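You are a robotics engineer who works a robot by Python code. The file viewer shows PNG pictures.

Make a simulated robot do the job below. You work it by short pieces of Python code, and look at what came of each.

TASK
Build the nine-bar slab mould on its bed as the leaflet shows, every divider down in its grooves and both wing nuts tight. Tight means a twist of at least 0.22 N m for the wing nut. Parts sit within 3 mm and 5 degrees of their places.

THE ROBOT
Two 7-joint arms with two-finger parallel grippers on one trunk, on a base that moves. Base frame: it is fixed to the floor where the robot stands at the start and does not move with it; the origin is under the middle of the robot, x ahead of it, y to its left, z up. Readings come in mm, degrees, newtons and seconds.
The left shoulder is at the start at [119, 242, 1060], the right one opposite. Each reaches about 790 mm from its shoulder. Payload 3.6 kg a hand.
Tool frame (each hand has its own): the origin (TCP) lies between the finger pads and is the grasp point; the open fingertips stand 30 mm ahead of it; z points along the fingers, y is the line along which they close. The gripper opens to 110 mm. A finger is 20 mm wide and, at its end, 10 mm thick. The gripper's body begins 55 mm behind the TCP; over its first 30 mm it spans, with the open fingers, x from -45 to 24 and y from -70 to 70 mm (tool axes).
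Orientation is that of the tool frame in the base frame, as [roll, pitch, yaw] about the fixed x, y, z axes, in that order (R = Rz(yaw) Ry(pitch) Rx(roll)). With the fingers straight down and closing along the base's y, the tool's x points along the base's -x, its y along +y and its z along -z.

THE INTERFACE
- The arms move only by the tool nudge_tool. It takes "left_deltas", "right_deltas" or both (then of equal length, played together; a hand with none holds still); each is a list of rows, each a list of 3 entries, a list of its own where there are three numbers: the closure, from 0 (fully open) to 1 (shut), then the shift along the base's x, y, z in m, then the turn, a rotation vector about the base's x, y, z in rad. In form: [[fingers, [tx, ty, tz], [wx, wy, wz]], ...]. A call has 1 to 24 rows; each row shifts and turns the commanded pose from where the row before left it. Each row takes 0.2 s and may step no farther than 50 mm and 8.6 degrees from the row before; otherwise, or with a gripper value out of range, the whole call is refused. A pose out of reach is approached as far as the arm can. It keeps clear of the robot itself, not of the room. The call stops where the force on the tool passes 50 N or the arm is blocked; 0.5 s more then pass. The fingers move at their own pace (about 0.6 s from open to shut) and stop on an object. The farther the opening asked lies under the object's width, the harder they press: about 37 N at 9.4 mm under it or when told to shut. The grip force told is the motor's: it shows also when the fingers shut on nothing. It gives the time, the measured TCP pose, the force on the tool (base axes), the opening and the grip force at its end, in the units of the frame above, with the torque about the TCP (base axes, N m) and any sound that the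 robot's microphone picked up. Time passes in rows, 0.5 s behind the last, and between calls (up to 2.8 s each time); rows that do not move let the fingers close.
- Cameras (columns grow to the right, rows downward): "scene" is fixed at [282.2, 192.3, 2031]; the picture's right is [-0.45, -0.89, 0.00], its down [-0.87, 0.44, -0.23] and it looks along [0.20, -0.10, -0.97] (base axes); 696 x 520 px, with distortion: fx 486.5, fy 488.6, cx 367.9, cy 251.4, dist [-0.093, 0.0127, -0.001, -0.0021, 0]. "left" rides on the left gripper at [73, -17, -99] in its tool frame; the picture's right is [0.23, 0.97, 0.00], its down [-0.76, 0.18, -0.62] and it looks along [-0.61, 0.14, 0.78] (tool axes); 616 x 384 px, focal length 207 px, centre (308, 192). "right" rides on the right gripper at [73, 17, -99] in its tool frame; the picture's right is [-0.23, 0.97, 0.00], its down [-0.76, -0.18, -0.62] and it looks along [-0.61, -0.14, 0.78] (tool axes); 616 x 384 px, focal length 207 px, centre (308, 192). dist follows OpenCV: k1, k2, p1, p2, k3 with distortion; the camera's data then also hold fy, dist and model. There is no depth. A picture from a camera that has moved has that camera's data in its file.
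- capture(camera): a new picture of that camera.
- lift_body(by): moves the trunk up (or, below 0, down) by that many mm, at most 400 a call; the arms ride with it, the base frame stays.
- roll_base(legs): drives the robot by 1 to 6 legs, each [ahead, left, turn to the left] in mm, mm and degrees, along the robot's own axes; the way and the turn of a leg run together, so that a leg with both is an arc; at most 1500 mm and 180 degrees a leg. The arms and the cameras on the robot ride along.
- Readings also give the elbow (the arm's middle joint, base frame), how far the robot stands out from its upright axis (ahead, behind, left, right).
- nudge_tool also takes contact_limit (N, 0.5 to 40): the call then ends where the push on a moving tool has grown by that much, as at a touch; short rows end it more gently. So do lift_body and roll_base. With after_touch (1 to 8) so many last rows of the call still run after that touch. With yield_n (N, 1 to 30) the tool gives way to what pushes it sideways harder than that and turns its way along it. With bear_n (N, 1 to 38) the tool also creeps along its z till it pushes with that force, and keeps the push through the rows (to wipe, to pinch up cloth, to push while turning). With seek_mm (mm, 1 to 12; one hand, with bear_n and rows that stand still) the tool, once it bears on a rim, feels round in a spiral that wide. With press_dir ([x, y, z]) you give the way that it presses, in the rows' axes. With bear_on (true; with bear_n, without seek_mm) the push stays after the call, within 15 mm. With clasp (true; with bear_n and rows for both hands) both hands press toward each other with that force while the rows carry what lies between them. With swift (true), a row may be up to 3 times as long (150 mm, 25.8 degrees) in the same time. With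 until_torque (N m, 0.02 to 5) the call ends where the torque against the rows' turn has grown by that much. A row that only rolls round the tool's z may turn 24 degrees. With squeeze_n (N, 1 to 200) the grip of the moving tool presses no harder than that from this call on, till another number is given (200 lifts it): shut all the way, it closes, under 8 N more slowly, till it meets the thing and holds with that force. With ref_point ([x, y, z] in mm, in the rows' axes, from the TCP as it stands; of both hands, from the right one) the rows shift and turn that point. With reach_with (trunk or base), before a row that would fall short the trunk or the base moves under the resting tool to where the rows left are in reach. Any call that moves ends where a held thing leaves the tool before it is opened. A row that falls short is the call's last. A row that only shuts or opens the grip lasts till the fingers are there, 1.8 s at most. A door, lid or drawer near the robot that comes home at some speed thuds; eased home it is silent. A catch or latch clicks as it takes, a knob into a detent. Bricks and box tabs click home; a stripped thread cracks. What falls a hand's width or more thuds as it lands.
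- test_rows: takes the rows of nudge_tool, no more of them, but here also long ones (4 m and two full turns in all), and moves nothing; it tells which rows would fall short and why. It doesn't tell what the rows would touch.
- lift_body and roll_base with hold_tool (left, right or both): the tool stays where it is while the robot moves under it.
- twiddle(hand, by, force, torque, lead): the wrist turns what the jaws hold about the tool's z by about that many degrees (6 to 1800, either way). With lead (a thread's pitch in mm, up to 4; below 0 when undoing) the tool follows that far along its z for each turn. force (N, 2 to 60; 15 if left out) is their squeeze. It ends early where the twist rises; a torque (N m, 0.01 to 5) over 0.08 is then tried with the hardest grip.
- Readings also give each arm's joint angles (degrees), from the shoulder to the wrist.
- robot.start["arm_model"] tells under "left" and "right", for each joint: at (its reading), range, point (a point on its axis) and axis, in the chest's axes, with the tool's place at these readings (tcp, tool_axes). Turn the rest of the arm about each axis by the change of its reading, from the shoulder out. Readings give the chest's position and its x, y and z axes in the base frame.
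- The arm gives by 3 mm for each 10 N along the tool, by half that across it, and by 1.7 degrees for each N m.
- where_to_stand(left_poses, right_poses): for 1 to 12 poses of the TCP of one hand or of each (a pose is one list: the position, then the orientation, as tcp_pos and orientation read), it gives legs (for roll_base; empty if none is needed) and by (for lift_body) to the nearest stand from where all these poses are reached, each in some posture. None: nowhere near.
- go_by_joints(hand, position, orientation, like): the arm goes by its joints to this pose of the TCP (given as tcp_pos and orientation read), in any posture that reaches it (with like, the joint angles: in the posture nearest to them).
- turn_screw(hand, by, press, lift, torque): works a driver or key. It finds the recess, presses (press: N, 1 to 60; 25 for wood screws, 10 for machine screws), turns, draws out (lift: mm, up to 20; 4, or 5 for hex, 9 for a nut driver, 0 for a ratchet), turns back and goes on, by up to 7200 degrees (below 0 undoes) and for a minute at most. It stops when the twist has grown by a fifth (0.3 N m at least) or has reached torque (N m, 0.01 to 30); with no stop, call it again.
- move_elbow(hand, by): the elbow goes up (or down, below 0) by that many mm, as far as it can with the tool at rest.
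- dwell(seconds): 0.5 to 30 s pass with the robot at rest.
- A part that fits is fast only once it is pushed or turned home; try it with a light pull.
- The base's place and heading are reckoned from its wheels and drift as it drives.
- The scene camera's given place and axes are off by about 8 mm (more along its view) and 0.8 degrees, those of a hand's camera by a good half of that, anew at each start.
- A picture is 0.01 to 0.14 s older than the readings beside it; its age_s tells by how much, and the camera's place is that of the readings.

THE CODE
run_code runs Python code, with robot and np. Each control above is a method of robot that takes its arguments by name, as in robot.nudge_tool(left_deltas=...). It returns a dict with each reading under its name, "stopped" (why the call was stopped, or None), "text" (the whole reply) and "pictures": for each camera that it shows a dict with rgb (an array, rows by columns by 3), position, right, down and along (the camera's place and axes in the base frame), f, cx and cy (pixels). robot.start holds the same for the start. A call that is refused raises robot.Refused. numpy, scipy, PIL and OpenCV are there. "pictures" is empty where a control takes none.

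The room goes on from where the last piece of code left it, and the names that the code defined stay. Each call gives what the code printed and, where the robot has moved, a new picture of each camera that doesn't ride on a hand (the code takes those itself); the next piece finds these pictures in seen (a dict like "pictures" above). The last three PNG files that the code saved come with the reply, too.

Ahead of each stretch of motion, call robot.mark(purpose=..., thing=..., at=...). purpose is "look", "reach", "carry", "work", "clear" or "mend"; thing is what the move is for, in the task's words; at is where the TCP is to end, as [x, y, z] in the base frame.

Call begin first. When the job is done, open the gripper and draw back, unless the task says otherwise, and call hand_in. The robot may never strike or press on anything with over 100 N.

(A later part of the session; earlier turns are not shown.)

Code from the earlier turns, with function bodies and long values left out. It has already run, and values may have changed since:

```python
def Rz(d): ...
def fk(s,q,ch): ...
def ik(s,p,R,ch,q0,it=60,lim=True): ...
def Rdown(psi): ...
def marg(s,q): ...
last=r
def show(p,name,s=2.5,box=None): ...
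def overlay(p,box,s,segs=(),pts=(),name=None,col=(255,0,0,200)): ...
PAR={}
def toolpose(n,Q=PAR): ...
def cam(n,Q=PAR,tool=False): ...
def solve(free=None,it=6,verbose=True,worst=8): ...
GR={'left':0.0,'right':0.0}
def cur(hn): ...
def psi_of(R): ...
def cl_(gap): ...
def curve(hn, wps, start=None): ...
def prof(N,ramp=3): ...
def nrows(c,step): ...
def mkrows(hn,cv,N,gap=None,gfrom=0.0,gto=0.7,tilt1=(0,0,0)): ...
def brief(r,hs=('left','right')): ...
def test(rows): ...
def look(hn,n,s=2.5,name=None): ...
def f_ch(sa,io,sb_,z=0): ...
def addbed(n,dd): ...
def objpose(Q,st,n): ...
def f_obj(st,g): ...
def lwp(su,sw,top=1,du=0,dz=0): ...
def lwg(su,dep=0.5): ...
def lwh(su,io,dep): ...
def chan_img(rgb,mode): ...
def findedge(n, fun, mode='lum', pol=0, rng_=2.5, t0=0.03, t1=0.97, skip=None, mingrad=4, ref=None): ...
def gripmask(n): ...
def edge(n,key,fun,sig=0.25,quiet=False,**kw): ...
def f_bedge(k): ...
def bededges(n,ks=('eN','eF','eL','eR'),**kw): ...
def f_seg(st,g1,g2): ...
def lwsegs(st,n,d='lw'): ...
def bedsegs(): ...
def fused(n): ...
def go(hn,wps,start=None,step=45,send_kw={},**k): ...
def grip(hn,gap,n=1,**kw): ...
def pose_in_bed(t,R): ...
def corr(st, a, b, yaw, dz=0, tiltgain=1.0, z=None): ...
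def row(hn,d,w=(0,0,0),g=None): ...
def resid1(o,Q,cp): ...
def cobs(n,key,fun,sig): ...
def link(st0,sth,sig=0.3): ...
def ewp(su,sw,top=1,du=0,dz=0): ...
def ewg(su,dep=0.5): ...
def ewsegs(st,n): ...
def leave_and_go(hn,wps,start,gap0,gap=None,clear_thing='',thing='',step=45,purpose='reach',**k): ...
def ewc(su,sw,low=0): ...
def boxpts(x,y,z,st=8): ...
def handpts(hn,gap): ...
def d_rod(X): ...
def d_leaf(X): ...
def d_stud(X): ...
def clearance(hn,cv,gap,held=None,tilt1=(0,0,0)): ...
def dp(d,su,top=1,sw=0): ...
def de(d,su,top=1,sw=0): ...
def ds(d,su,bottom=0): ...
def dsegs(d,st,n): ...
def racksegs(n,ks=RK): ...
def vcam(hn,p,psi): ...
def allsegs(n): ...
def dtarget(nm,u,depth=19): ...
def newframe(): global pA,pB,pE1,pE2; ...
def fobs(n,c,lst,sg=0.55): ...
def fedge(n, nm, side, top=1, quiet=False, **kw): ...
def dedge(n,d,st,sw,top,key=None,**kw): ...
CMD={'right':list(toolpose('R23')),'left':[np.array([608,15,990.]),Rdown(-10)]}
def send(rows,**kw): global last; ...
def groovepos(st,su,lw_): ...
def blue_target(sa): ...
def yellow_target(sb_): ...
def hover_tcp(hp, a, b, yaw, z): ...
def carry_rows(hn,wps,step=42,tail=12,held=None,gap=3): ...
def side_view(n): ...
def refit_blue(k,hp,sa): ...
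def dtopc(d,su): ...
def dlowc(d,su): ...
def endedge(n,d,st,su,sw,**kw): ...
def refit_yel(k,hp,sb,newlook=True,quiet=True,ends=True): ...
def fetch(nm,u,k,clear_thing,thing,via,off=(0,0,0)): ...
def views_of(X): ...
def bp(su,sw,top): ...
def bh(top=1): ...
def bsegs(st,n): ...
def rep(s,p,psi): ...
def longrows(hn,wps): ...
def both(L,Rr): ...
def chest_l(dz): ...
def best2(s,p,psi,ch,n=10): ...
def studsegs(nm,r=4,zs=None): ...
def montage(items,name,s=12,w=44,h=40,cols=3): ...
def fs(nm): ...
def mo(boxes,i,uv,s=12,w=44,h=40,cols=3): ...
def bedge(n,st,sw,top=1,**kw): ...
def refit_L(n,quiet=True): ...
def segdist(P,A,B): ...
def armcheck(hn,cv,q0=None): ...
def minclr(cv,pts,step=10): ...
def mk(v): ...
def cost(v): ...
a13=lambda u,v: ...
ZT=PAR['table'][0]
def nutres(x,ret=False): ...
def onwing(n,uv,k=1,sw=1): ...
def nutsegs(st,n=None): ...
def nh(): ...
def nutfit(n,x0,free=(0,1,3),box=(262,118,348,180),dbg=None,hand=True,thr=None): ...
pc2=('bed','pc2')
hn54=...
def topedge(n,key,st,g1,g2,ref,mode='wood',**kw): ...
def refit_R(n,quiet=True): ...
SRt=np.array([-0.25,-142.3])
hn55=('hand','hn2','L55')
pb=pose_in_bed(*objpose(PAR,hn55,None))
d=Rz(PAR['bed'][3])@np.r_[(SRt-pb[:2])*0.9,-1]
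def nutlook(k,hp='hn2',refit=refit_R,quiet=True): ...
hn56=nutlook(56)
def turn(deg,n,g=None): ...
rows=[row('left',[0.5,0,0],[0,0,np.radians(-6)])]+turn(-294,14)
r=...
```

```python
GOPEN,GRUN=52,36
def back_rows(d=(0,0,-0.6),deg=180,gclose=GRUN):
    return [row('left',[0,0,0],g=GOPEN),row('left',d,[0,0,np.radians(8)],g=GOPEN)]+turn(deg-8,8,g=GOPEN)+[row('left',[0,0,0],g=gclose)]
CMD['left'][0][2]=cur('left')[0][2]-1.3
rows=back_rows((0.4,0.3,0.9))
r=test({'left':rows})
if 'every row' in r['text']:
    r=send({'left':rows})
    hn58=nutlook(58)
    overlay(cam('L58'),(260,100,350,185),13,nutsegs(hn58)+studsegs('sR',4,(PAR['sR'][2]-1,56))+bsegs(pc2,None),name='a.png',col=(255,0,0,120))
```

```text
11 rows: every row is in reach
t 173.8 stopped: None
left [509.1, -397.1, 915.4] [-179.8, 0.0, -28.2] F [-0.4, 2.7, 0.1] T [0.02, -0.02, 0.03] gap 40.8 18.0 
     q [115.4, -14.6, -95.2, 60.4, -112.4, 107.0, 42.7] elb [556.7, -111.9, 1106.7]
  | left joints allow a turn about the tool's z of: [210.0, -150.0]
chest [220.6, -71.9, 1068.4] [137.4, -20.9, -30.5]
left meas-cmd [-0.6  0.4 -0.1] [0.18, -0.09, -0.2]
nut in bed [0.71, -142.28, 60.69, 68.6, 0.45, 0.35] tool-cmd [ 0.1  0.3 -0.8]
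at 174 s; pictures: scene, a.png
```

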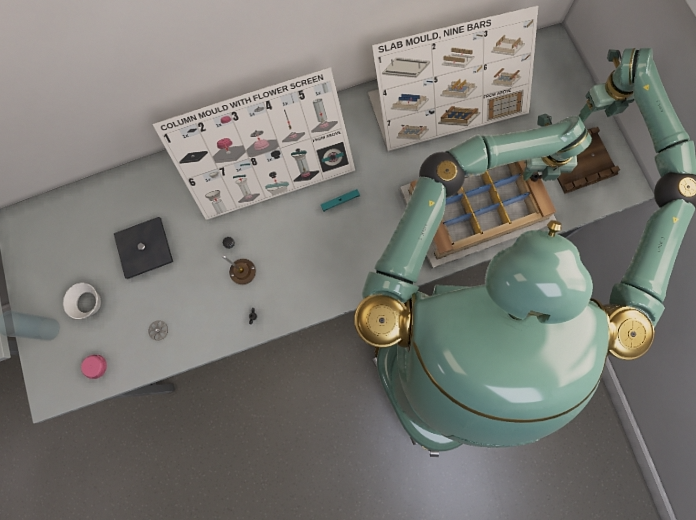

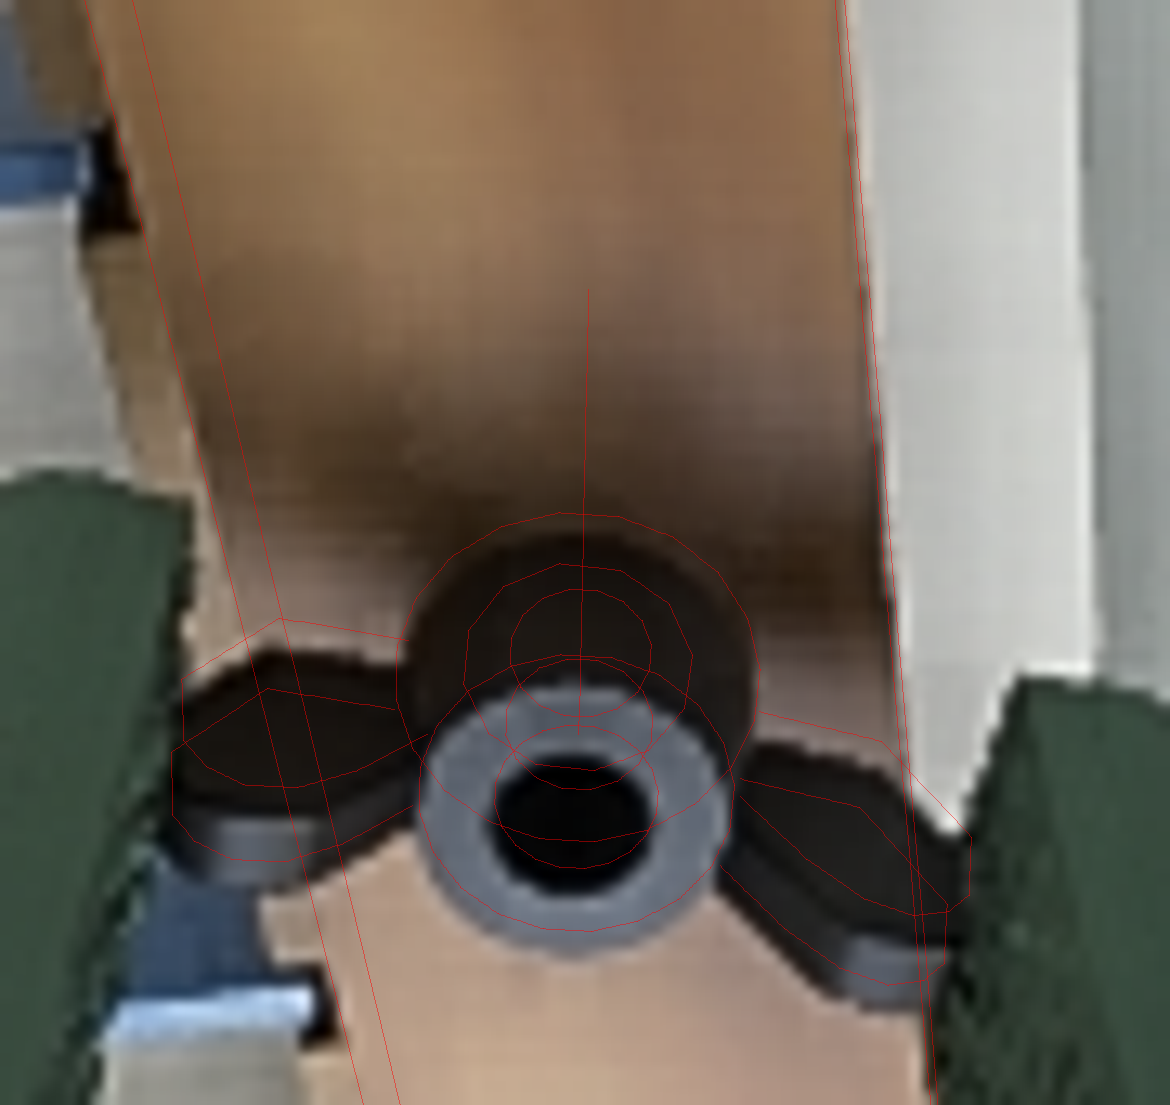

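```python
def fwd(deg=-180,n=8,ut=0.12):
    r=send({'left':turn(deg,n)},until_torque=ut); return r
NT=300
r=fwd(); NT+=180
hn59=nutlook(59)
overlay(cam('L59'),(260,100,350,185),13,nutsegs(hn59)+studsegs('sR',4,(PAR['sR'][2]-1,56))+bsegs(pc2,None),name='a.png',col=(255,0,0,120))
```

```text
t 175.8 stopped: None
left [509.8, -397.0, 913.6] [180.0, -0.3, 151.8] F [-0.1, 3.1, -0.1] T [0.03, -0.02, 0.01] gap 40.8 18.7 
     q [120.9, -15.3, -103.5, 60.8, -98.8, 99.0, -135.2] elb [550.2, -111.8, 1132.3]
  | left joints allow a turn about the tool's z of: [30.0, -330.0]
chest [220.6, -71.8, 1068.5] [137.4, -20.9, -30.5]
left meas-cmd [ 0.1  0.5 -1.9] [0.14, 0.26, -0.2]
nut in bed [-0.32, -141.62, 59.96, -111.4, -0.23, -0.14] tool-cmd [-0.3  0.8 -1.5]
at 176 s; pictures: scene, a.png
```

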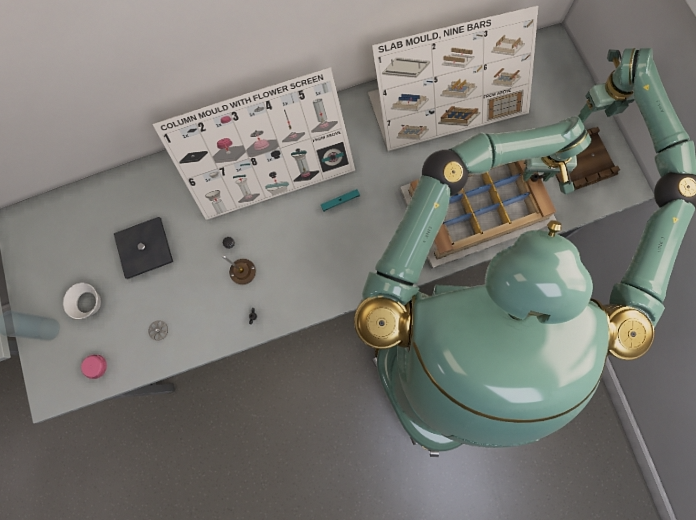

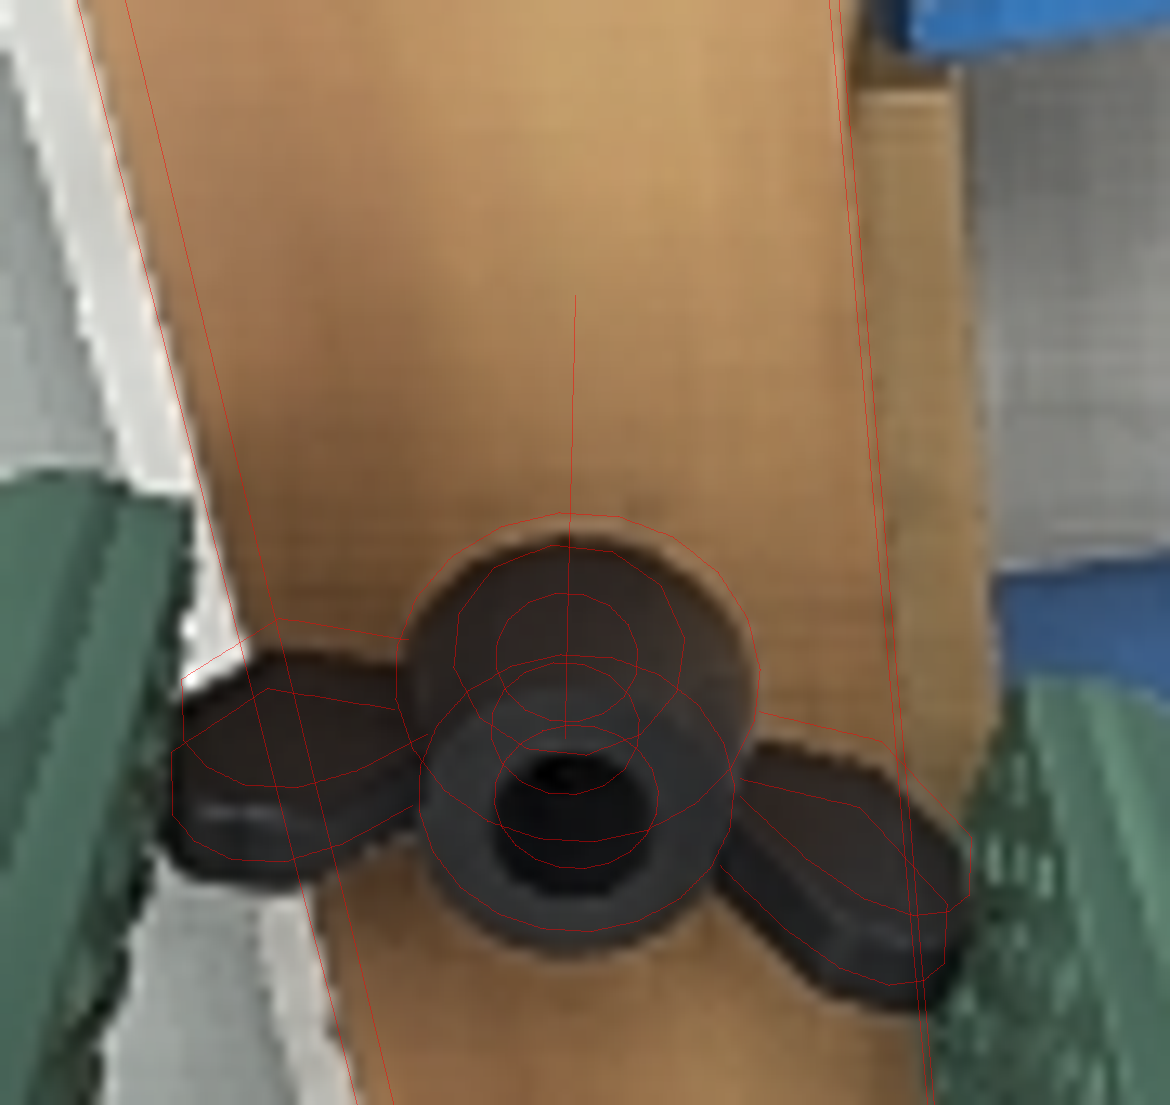

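```python
import io,contextlib
def quiet_send(rows,**kw):
    with contextlib.redirect_stdout(io.StringIO()): r=send(rows,**kw)
    if r['stopped']: CMD['left'][1]=Rdown(psi_of(cur('left')[1]))
    print('t',r['clock'],r['left_tcp_pos'],r['left_orientation'],'F',r['left_force'],'T',r['left_torque'],'gap',r['left_finger_gap'],r['left_grasp_force'],'q7',r['left_joint angles'][6],r['stopped'],[l for l in r['text'].split('\n') if 'sound' in l.lower() or 'heard' in l.lower()])
    return r
for i in range(5):
    F=np.array(last['left_force']); d=np.r_[np.clip(F[:2]*0.12,-0.5,0.5),-0.5 if i else -0.2]
    r=quiet_send({'left':back_rows(d)})
    if r['stopped']: break
    r=quiet_send({'left':turn(-180,8)},until_torque=0.12)
    if r['stopped']: break
    NT+=180
print(NT)
hn60=nutlook(60)
overlay(cam('L60'),(260,100,350,185),13,nutsegs(hn60)+studsegs('sR',4,(PAR['sR'][2]-1,56))+bsegs(pc2,None),name='a.png',col=(255,0,0,120))
look('right','R60'); overlay(cam('R60'),(140,215,205,265),16,nutsegs(hn60)+studsegs('sR',4,(PAR['sR'][2]-1,56)),name='c.png',col=(255,0,0,70))
```

```text
t 178.9 [510.7, -397.6, 914.8] [179.9, 0.1, -27.9] F [-0.1, -1.0, -0.1] T [0.0, -0.02, 0.03] gap 40.8 18.3 q7 43.2 None []
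t 181.0 [509.6, -397.3, 913.5] [-179.9, -0.3, 151.6] F [-2.0, 3.0, -0.3] T [0.08, 0.05, 0.03] gap 40.8 18.2 q7 -135.3 None []
t 184.1 [509.7, -397.7, 914.7] [180.0, 0.0, -27.9] F [0.3, -1.6, 0.2] T [-0.07, -0.04, 0.04] gap 40.8 18.3 q7 43.2 None []
t 186.1 [508.7, -398.1, 913.9] [-179.8, -0.4, 151.9] F [-1.7, 0.0, 0.3] T [-0.02, 0.02, -0.01] gap 40.8 18.4 q7 -135.2 None []
t 189.3 [509.0, -398.5, 913.6] [-179.7, 0.1, -28.1] F [0.5, -0.4, 0.0] T [-0.09, 0.01, 0.03] gap 40.8 18.3 q7 43.0 None []
t 191.4 [509.9, -396.8, 912.2] [-179.9, -0.3, 152.1] F [2.3, -0.1, 1.5] T [-0.03, -0.05, 0.04] gap 40.8 18.9 q7 -134.8 None []
t 194.5 [510.4, -397.2, 913.5] [-179.9, 0.0, -27.7] F [0.2, 0.7, 0.7] T [-0.17, 0.06, 0.01] gap 40.8 18.7 q7 43.5 None []
t 196.8 [511.5, -398.1, 912.5] [179.9, -0.3, 152.0] F [-3.1, -0.6, 0.1] T [-0.07, 0.06, 0.06] gap 40.8 18.2 q7 -134.8 None []
t 199.9 [508.7, -396.6, 913.8] [180.0, -0.3, -27.9] F [0.5, -0.7, 1.2] T [-0.06, 0.02, 0.06] gap 40.8 18.5 q7 44.3 None []
t 202.0 [511.7, -397.5, 912.5] [-180.0, 0.2, 151.7] F [3.6, -0.6, -0.1] T [-0.03, -0.06, 0.04] gap 40.8 18.4 q7 -134.8 None []
1380
nut in bed [1.22, -142.11, 58.56, -111.46, -0.36, -0.6] tool-cmd [ 1.5 -0.4 -0.7]
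at 202 s; pictures: scene, a.png, c.png
```

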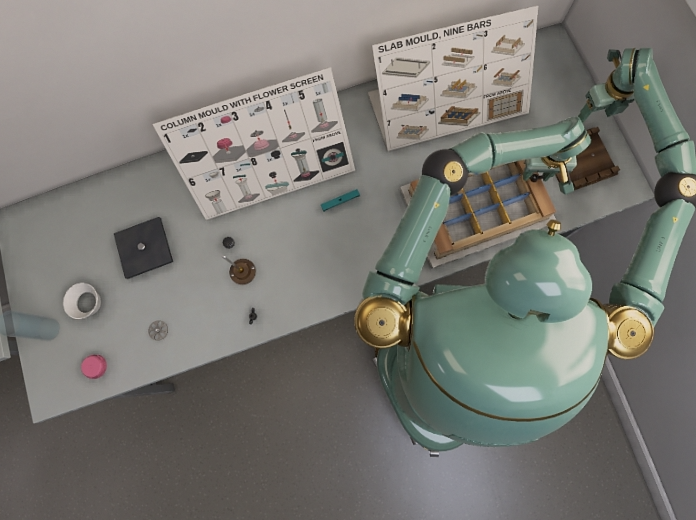

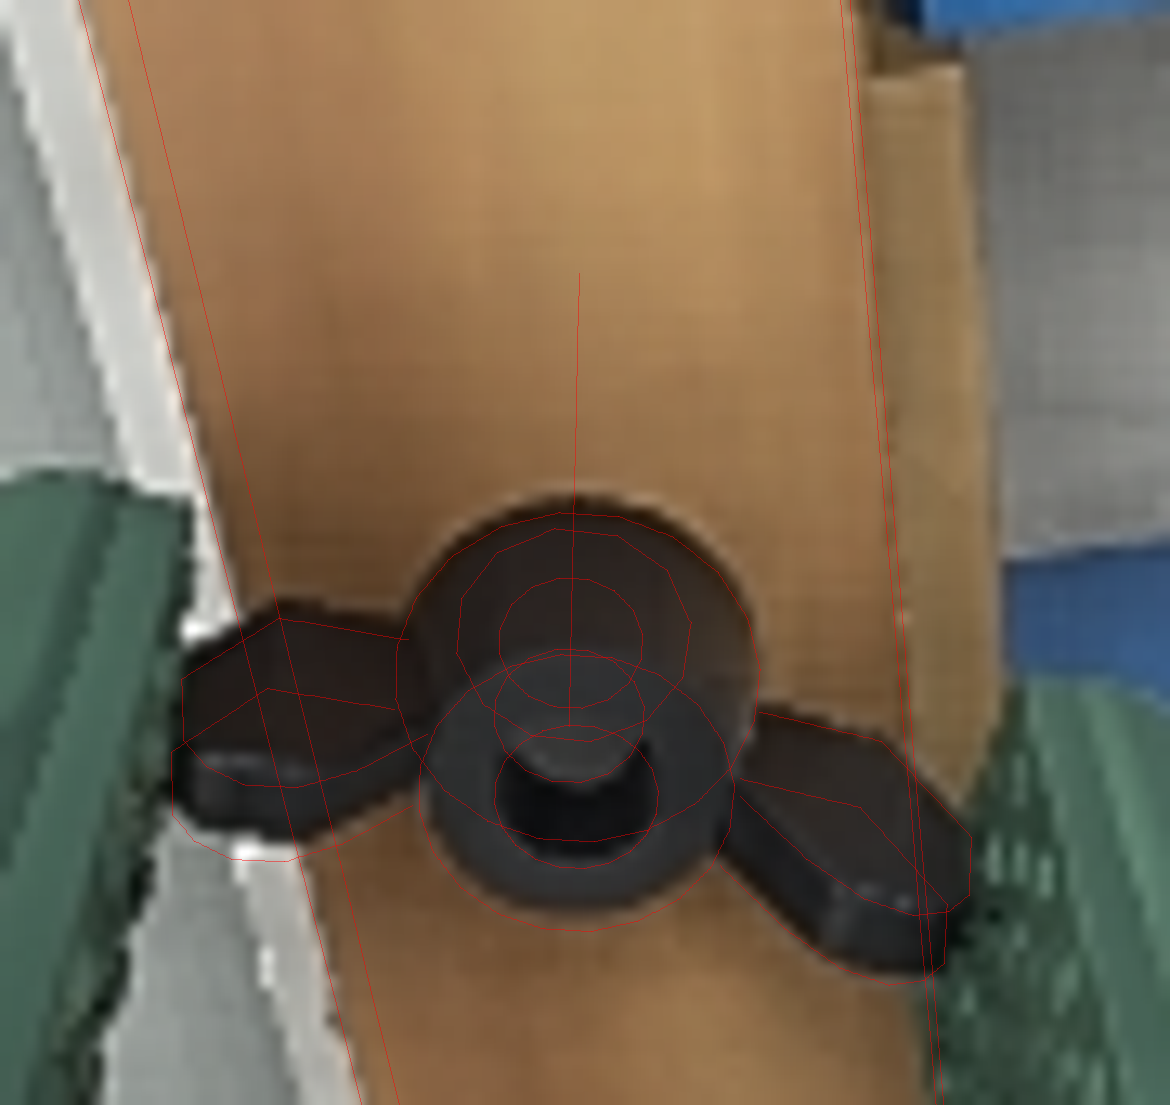

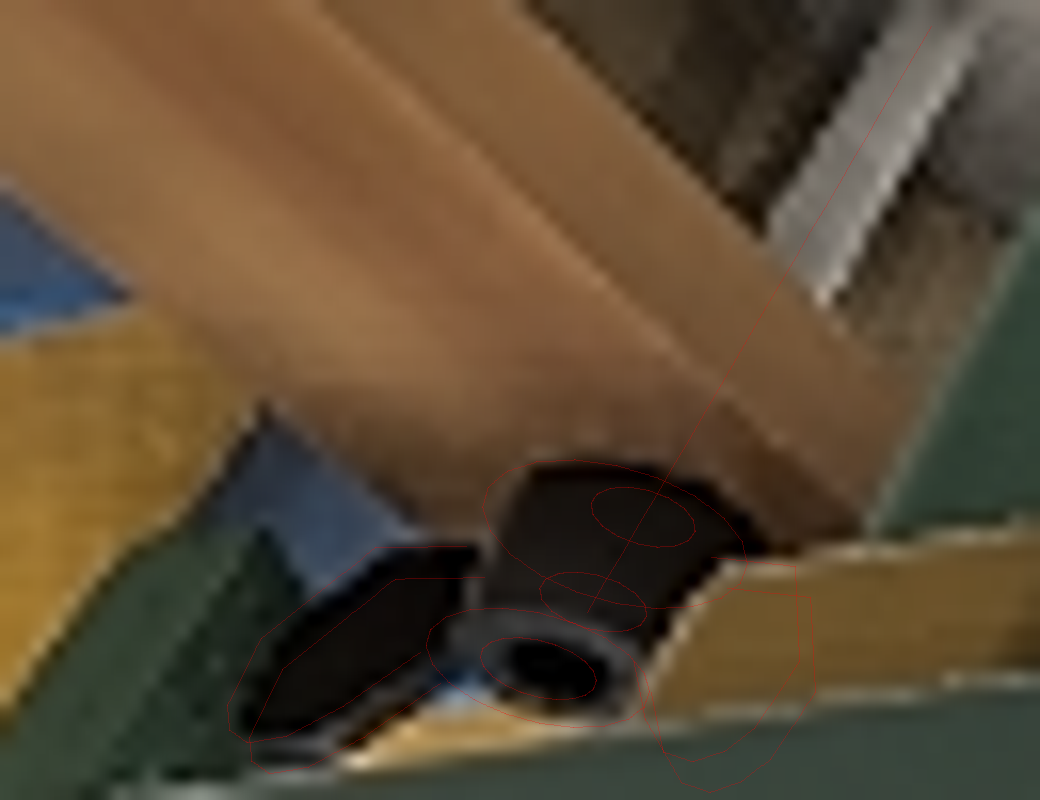

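```python
for i in range(4):
    d=np.r_[0,0,-0.5]
    r=quiet_send({'left':back_rows(d)})
    if r['stopped']: break
    p0=psi_of(CMD['left'][1])
    r=quiet_send({'left':turn(-180,8 if i==0 else 14)},until_torque=0.1)
    if r['stopped']:
        a=(p0-psi_of(cur('left')[1]))%360; NT+=a; print('turned',a); print(r['text'][-400:]); break
    NT+=180
print(NT)
hn61=nutlook(61)
overlay(cam('L61'),(260,100,350,185),13,nutsegs(hn61)+studsegs('sR',4,(PAR['sR'][2]-1,56))+bsegs(pc2,None),name='a.png',col=(255,0,0,120))
overlay(cam('L61'),(0,0,616,384),2.6,bsegs(pc2,None),name='b.png')
```

```text
t 205.5 [509.0, -396.1, 911.4] [-179.8, -0.2, -28.0] F [-0.7, -2.0, 0.1] T [-0.04, -0.02, 0.0] gap 40.8 18.5 q7 44.7 None []
t 206.9 [510.6, -395.9, 911.1] [180.0, 0.1, -97.8] F [1.5, 1.2, 0.1] T [-0.02, -0.09, -0.1] gap 40.8 18.6 q7 -24.6 stopped in row 5 (left hand): the torque grew by the amount asked; the commanded pose is now the measured one []
turned 69.80000000000004
e tool's z of: [140.0, -200.0]
trunk travel left (down, up): [-181.0, 582.0]
robot x, y, heading: [137.4, -20.9, -30.5]
stands out: [782.0, 292.0, 307.0, 428.0]
chest position: [219.9, -70.9, 1066.9]
chest axes: [[0.8274, -0.4895, -0.2752], [0.5092, 0.8606, 0.0], [0.2368, -0.1402, 0.9614]]
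stopped in row 5 (left hand): the torque grew by the amount asked; the commanded pose is now the measured one
1449.8
nut in bed [0.45, -141.41, 57.1, -1.02, 0.6, -0.12] tool-cmd [0.8 0.7 0. ]
at 207 s; pictures: scene, a.png, b.png
```

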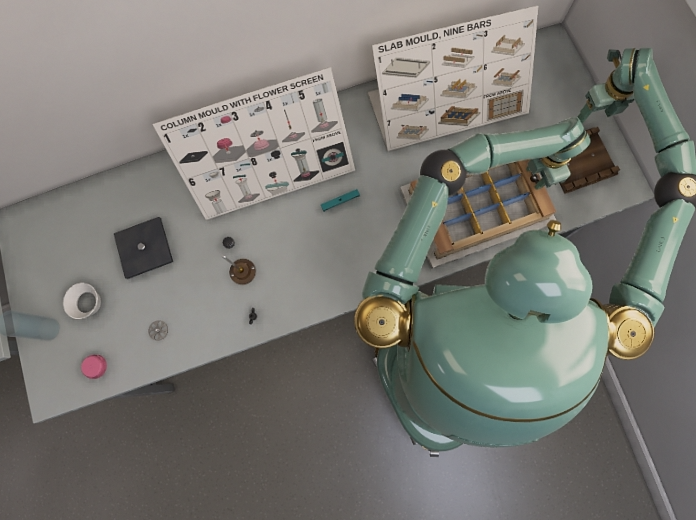

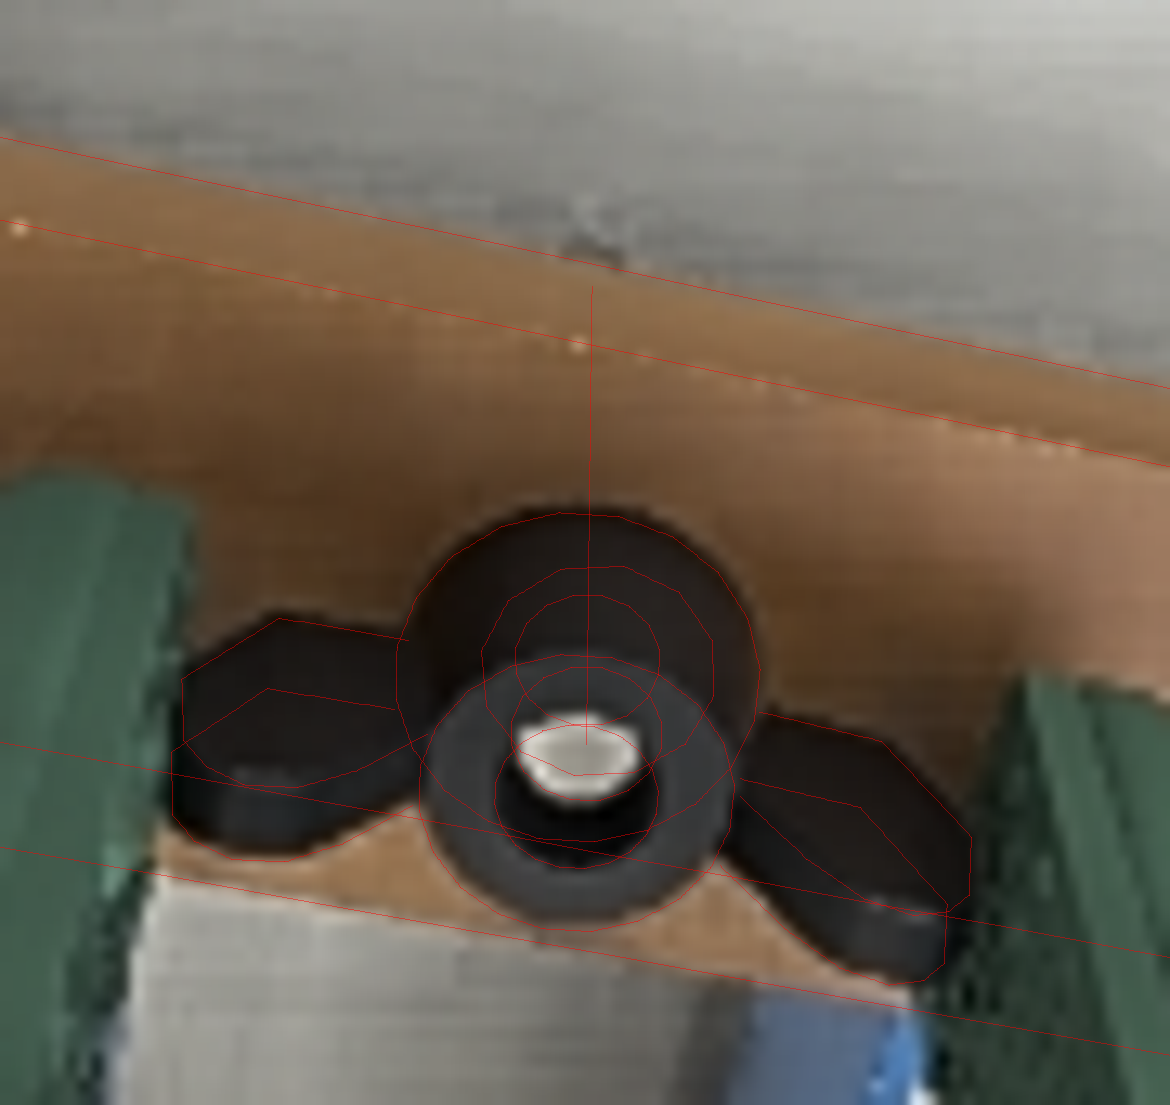

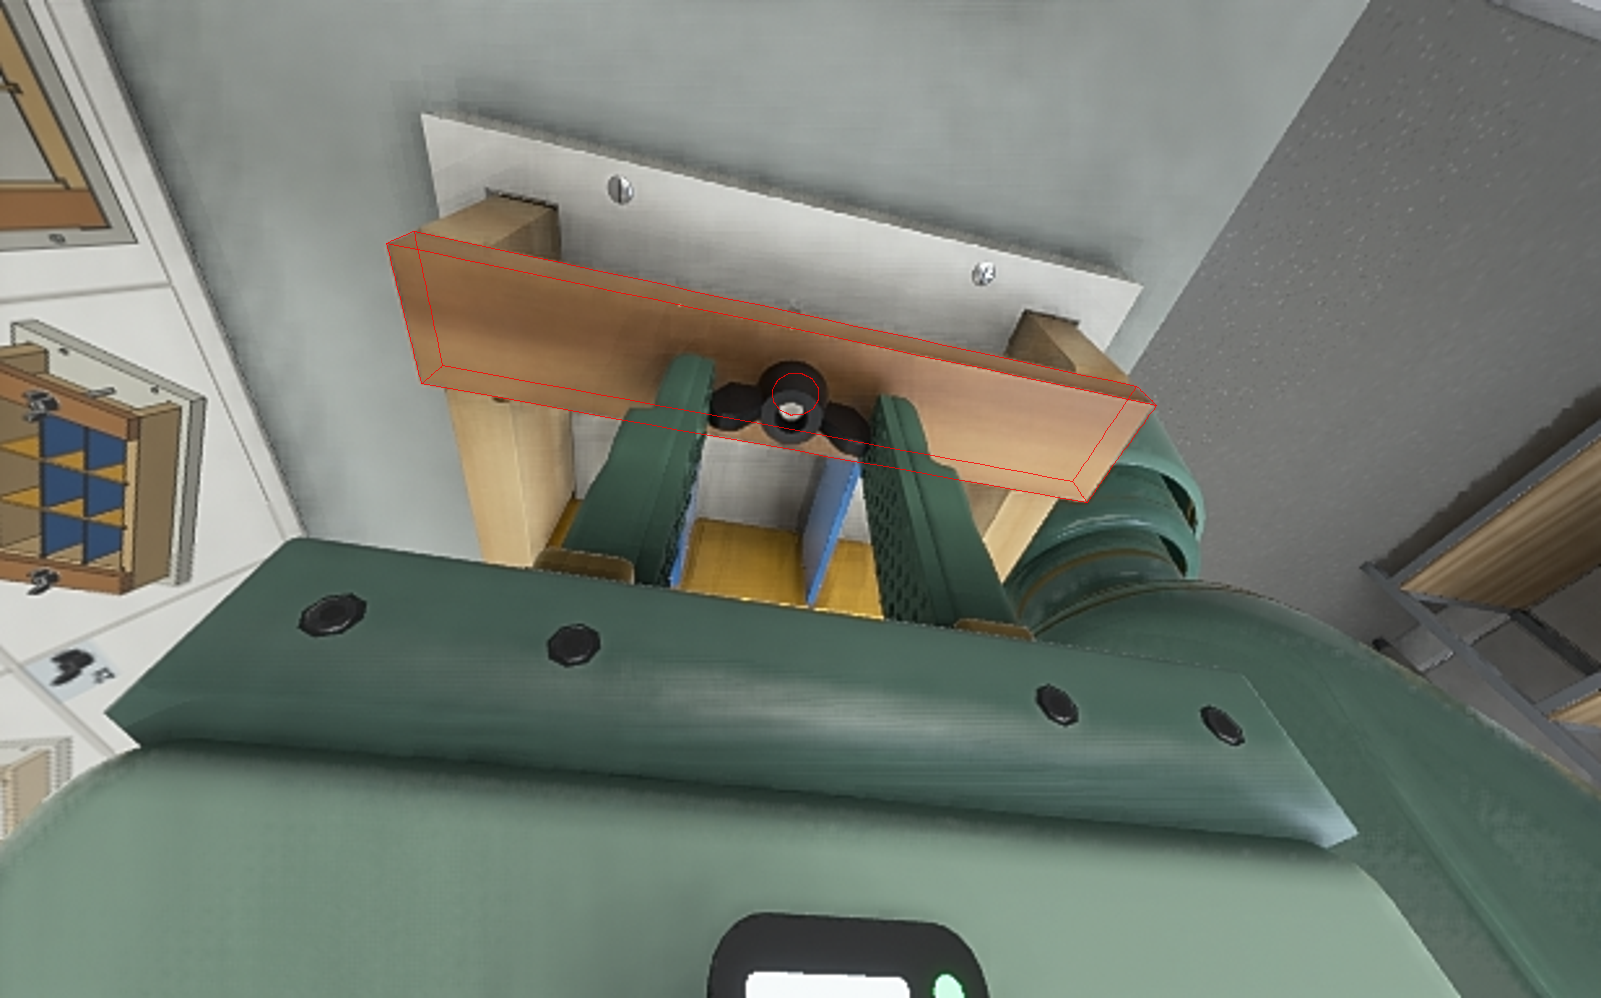

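```python
CMD['left'][0]=toolpose('L61')[0].copy()
r=quiet_send({'left':[row('left',[0,0,0],g=28)]+turn(-15,5,g=28)},until_torque=0.55)
def meanT(n=1):
    r=robot.dwell(seconds=0.5); print('dwell',r['left_force'],r['left_torque']); return r
```

```text
t 208.6 [510.8, -396.0, 911.1] [-180.0, 0.2, -112.3] F [1.3, -0.7, 1.1] T [-0.11, 0.0, 0.25] gap 40.6 36.0 q7 -39.1 None []
at 209 s; pictures: scene
```

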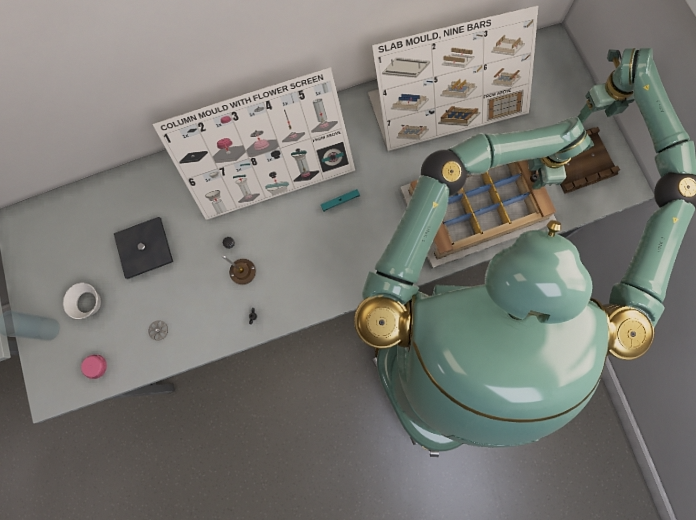

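```python
r=quiet_send({'left':turn(-12,4,g=28)},until_torque=0.25)
print(r['text'][-300:])
hn62=nutlook(62)
overlay(cam('L62'),(260,100,350,185),13,nutsegs(hn62)+bsegs(pc2,None),name='a.png',col=(255,0,0,120))
overlay(cam('L62'),(0,0,616,384),2.6,bsegs(pc2,None),name='b.png')
```

```text
t 209.7 [511.0, -396.1, 911.0] [179.9, 0.2, -124.2] F [0.2, 2.7, -0.8] T [0.02, 0.03, 0.27] gap 40.6 35.7 q7 -51.0 None []
urn about the tool's z of: [120.0, -230.0]
trunk travel left (down, up): [-181.0, 582.0]
robot x, y, heading: [137.4, -20.9, -30.5]
stands out: [782.0, 292.0, 307.0, 428.0]
chest position: [219.6, -70.8, 1067.0]
chest axes: [[0.8275, -0.4896, -0.2749], [0.5092, 0.8606, 0.0], [0.2366, -0.14, 0.9615]]
nut in bed [0.52, -141.38, 57.37, -27.4, 0.6, -0.34] tool-cmd [ 0.2 -0.1  0.3]
at 210 s; pictures: scene, a.png, b.png
```

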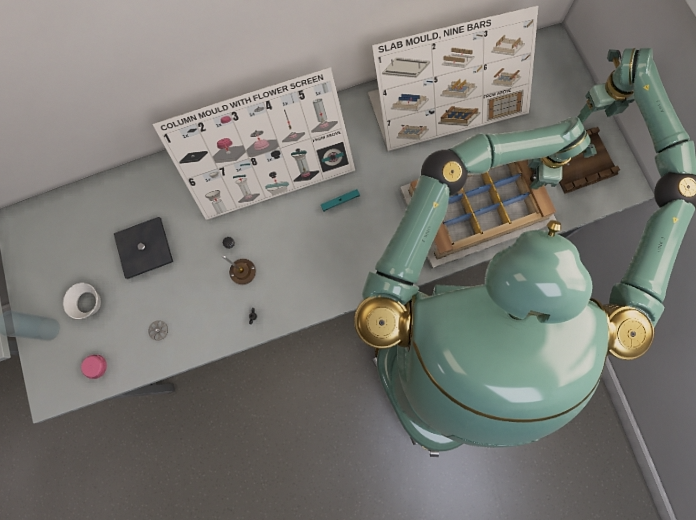

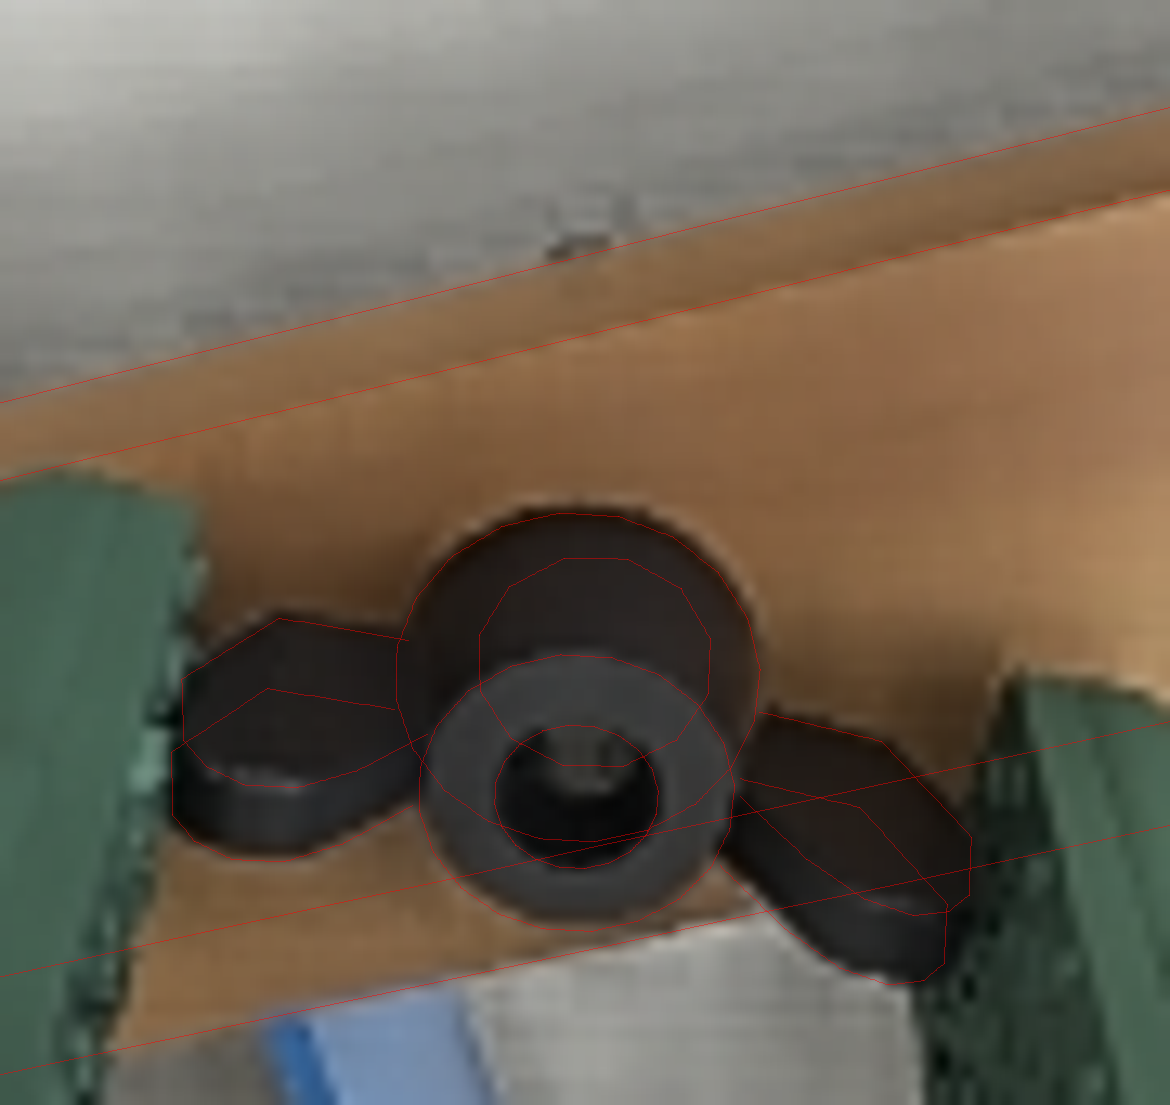

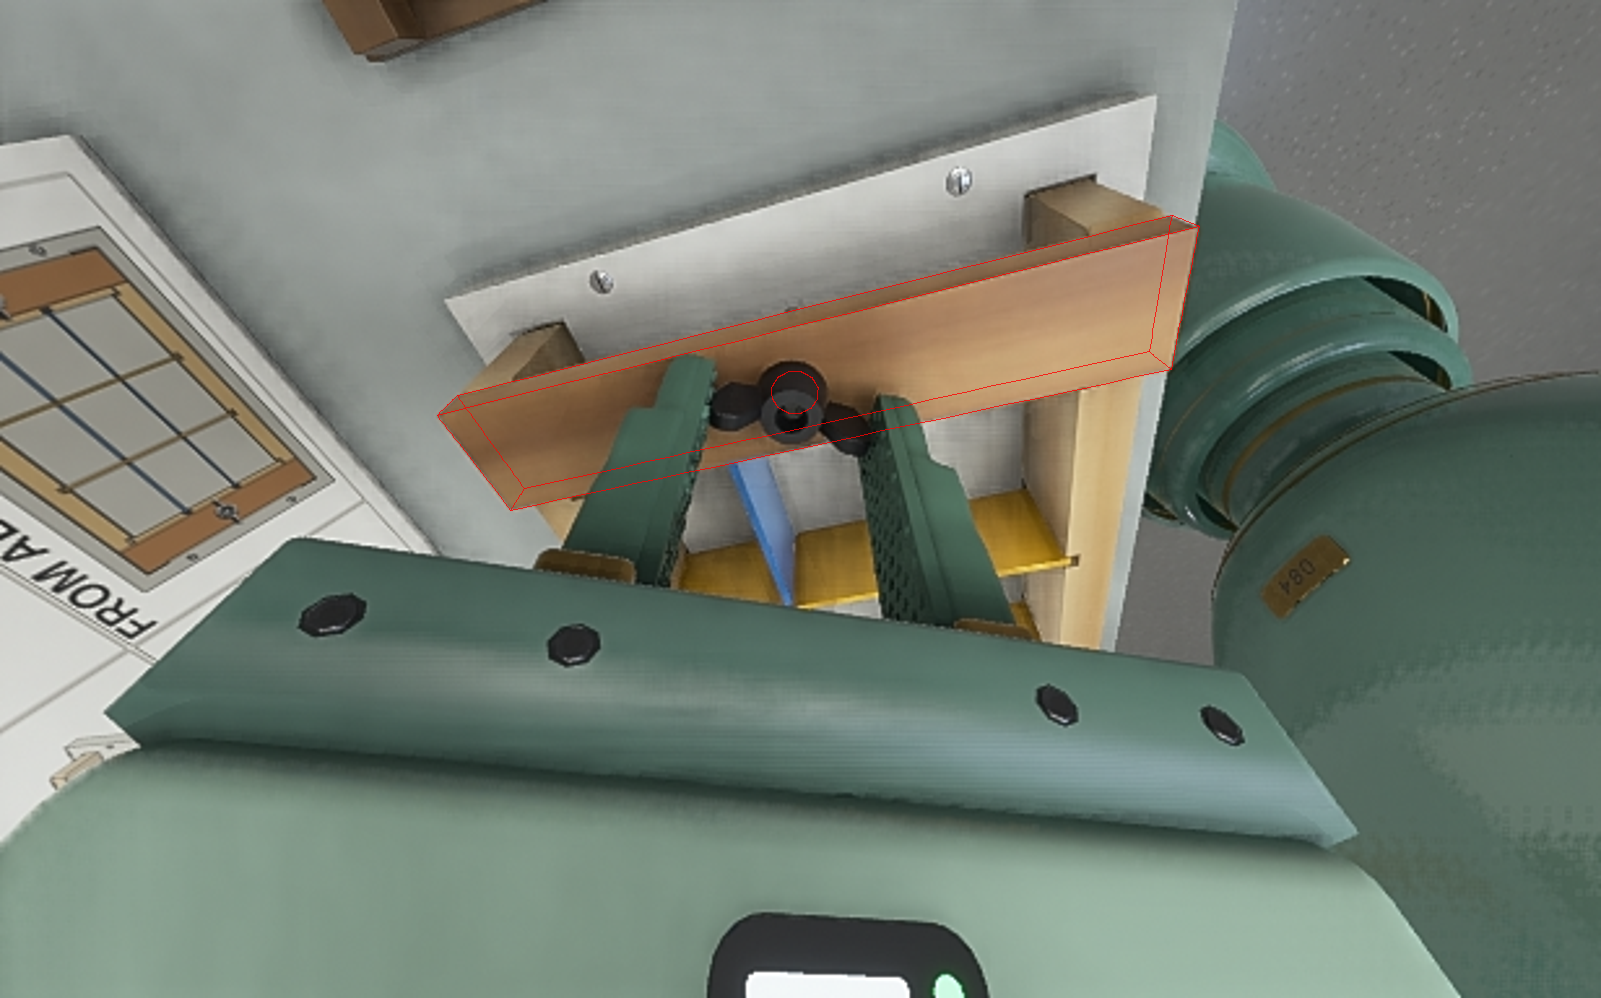

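```python
r=robot.capture(camera='left'); print([k for k in r if k!='pictures']); print(r['text'][:300])
Ts=[]
for i in range(6):
    r=robot.dwell(seconds=0.5) if i<1 else robot.capture(camera='left')
    if 'left_torque' in r: Ts.append(r['left_torque']+r['left_force']+[r['clock']])
print(np.array(Ts).tolist())
```

```text
['stopped', 'text', 'taken']
taken
[[-0.04, -0.07, 0.34, -1.8, 2.2, 0.5, 210.2]]
at 210 s; pictures: scene
```

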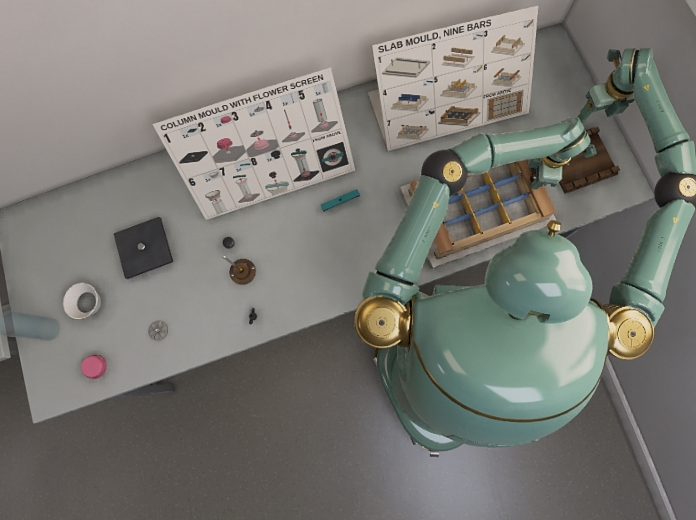

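```python
last=r=robot.dwell(seconds=0.5) if False else last
print(CMD['left'][0],psi_of(CMD['left'][1]),last['left_joint angles'])
g1=np.r_[PAR['n1'][:2],ZT+34.5]; ps1=PAR['n1'][2]+90; print(g1,ps1)
t0=CMD['left'][0]; s0=psi_of(CMD['left'][1])
def mkw(z=950,x1=632,x2=590): return [(t0[0],t0[1],936,s0),(530,-320,z+5,s0+18),(600,-80,z+5,s0+65),(x1,120,z+3,s0+110),(x2,290,z,s0+155),(g1[0]+4,g1[1]-8,905,ps1),(g1[0],g1[1],g1[2]+8+12,ps1)]
wps=mkw()
cv=curve('left',wps,CMD['left']); clearance('left',cv,56); armcheck('left',cv); print(cv[1][-1])
gg=GR['left']; GR['left']=cl_(56)
rows=[row('left',[0,0,0])]+mkrows('left',cv,nrows(cv[1],46))+[row('left',[0,0,-12*f]) for f in (0.45,0.35,0.2)]+[row('left',[0,0,-8])]; GR['left']=gg
r=test({'left':rows})
```

```text
[ 510.  -396.2  911.1] -124.8 [120.3, -15.0, -102.8, 61.0, -100.4, 99.6, -51.0]
[533.5 396.8 836.5] 56.05232076382641
{'rod': (30, [543.0, 380.0, 917.0, 55.0]), 'leaf': (144, [628.0, 64.0, 954.0, -28.0]), 'stud': (20, [510.0, -396.0, 911.0, -125.0])}
link axis to rod (136, [534.0, 397.0, 856.0, 56.0], [245.0, 418.0, 1032.0]) joint margin (np.float64(-0.5), 2, [534.0, 397.0, 856.0, 56.0]) end q [112.0, 147.0, -93.0, 127.0, -132.0, 114.0, 28.0] elbow [245.0, 418.0, 1032.0]
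1082.0185830469661
32 rows: left hand would fall short: row 14 (row 14: joint 2 at its end (1 is at the shoulder); short by 18.0 mm and 0.0 degrees; another posture of the arm reaches the last pose; with reach_with the robot looks for a place from which the rows are in reach)
at 210 s; pictures: scene
```

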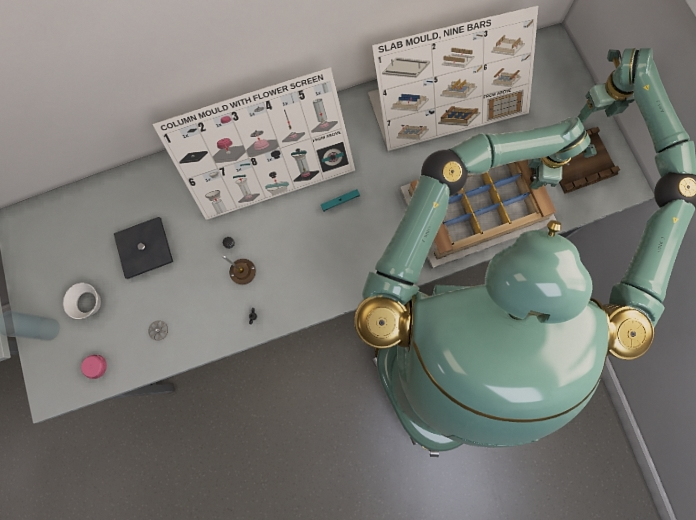

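```python
for dz in (50,70,90):
    chl=chest_l(dz); q=np.array(last['left_joint angles'],float)
    st_=[CMD['left'][0]+[0,0,dz],CMD['left'][1]]
    q,e=ik('left',st_[0],st_[1],chl,q); print(dz,'after lift',q.round().tolist(),e<1e-3)
    wps=[(535,-310,911+dz-3,s0+18),(600,-80,(911+dz+945)/2,s0+65),(620,120,945,s0+110),(585,285,935,s0+155),(g1[0]+5,g1[1]-10,890,ps1),(g1[0],g1[1],g1[2],ps1)]
    cv=curve('left',wps,st_); clearance('left',cv,56); Y=cv[0]; mm=[]
    for i in list(range(0,600,8))+[599]:
        q,e=ik('left',Y[i,:3],Rdown(Y[i,3]),chl,q); m=marg('left',q); mm.append((round(m.min(),1),int(m.argmin())+1,Y[i].round().tolist()))
    print('  ',min(mm[15:]),q.round().tolist(),fk('left',q,chl)[2][3])
```

```text
50 after lift [117.0, -17.0, -104.0, 54.0, -99.0, 100.0, -57.0] True
{'rod': (28, [573.0, 318.0, 929.0, 39.0]), 'leaf': (150, [617.0, 51.0, 948.0, -31.0]), 'stud': (39, [595.0, -107.0, 954.0, -66.0])}
   (np.float64(-0.1), 2, [534.0, 397.0, 836.0, 56.0]) [124.0, 147.0, -109.0, 124.0, -146.0, 115.0, 28.0] [ 245.1  420.  1016.9]
70 after lift [116.0, -18.0, -105.0, 51.0, -99.0, 101.0, -59.0] True
{'rod': (28, [573.0, 318.0, 929.0, 39.0]), 'leaf': (152, [617.0, 59.0, 950.0, -29.0]), 'stud': (50, [595.0, -107.0, 965.0, -66.0])}
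   (np.float64(0.4), 2, [534.0, 397.0, 836.0, 56.0]) [126.0, 147.0, -113.0, 123.0, -149.0, 113.0, 29.0] [ 245.1  421.6 1024.4]
90 after lift [115.0, -19.0, -106.0, 47.0, -99.0, 101.0, -62.0] True
{'rod': (28, [573.0, 318.0, 929.0, 39.0]), 'leaf': (152, [618.0, 68.0, 951.0, -27.0]), 'stud': (61, [597.0, -98.0, 975.0, -64.0])}
   (np.float64(2.6), 2, [534.0, 397.0, 836.0, 56.0]) [124.0, 144.0, -118.0, 121.0, -146.0, 106.0, 35.0] [ 247.1  430.7 1051. ]
at 210 s; pictures: none, as the robot has not moved
```

```python
robot.mark(purpose='clear',thing='wing nut',at=[510,-396,1011])
r=send({'left':[row('left',[0,0,0],g=58)]})
r=robot.lift_body(by=100); last=r; brief(r)
for s in ('left','right'): CMD[s]=[cur(s)[0].copy(),Rdown(psi_of(cur(s)[1]))]
look('left','L63'); look('right','R63'); show(cam('L63'),'a.png',2.6); show(cam('R63'),'b.png',2.6)
```

```text
t 210.8 stopped: None
left [510.8, -396.2, 911.5] [180.0, -0.3, -124.9] F [-1.0, 0.0, -0.2] T [-0.01, 0.01, -0.03] gap 58.4 0.2 
     q [120.2, -14.6, -102.5, 61.6, -100.4, 99.2, -51.3] elb [551.6, -109.8, 1129.6]
  | left joints allow a turn about the tool's z of: [120.0, -230.0]
chest [219.6, -71.1, 1067.0] [137.4, -21.0, -30.5]
left meas-cmd [ 0.8 -0.   0.4] [-0.25, 0.17, -0.1]
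t 212.6 stopped: None
left [510.5, -396.4, 1010.5] [-179.8, -0.1, -125.0] F [0.0, 0.3, 0.0] T [0.02, 0.0, -0.01] gap 58.4 0.2 
     q [114.2, -19.8, -109.8, 47.1, -92.9, 98.3, -61.9] elb [498.5, -105.5, 1227.6]
right [572.8, -613.8, 1052.4] [179.7, -0.4, -12.2] F [0.0, -0.1, -1.0] T [0.01, 0.03, 0.04] gap 69.8 0.0 
     q [109.7, 10.8, -111.7, 14.7, -106.9, 115.4, -53.9] elb [330.1, -454.2, 1208.3]
chest [188.7, -51.9, 1167.1] [137.4, -20.9, -30.5]
at 213 s; pictures: scene, a.png, b.png
```

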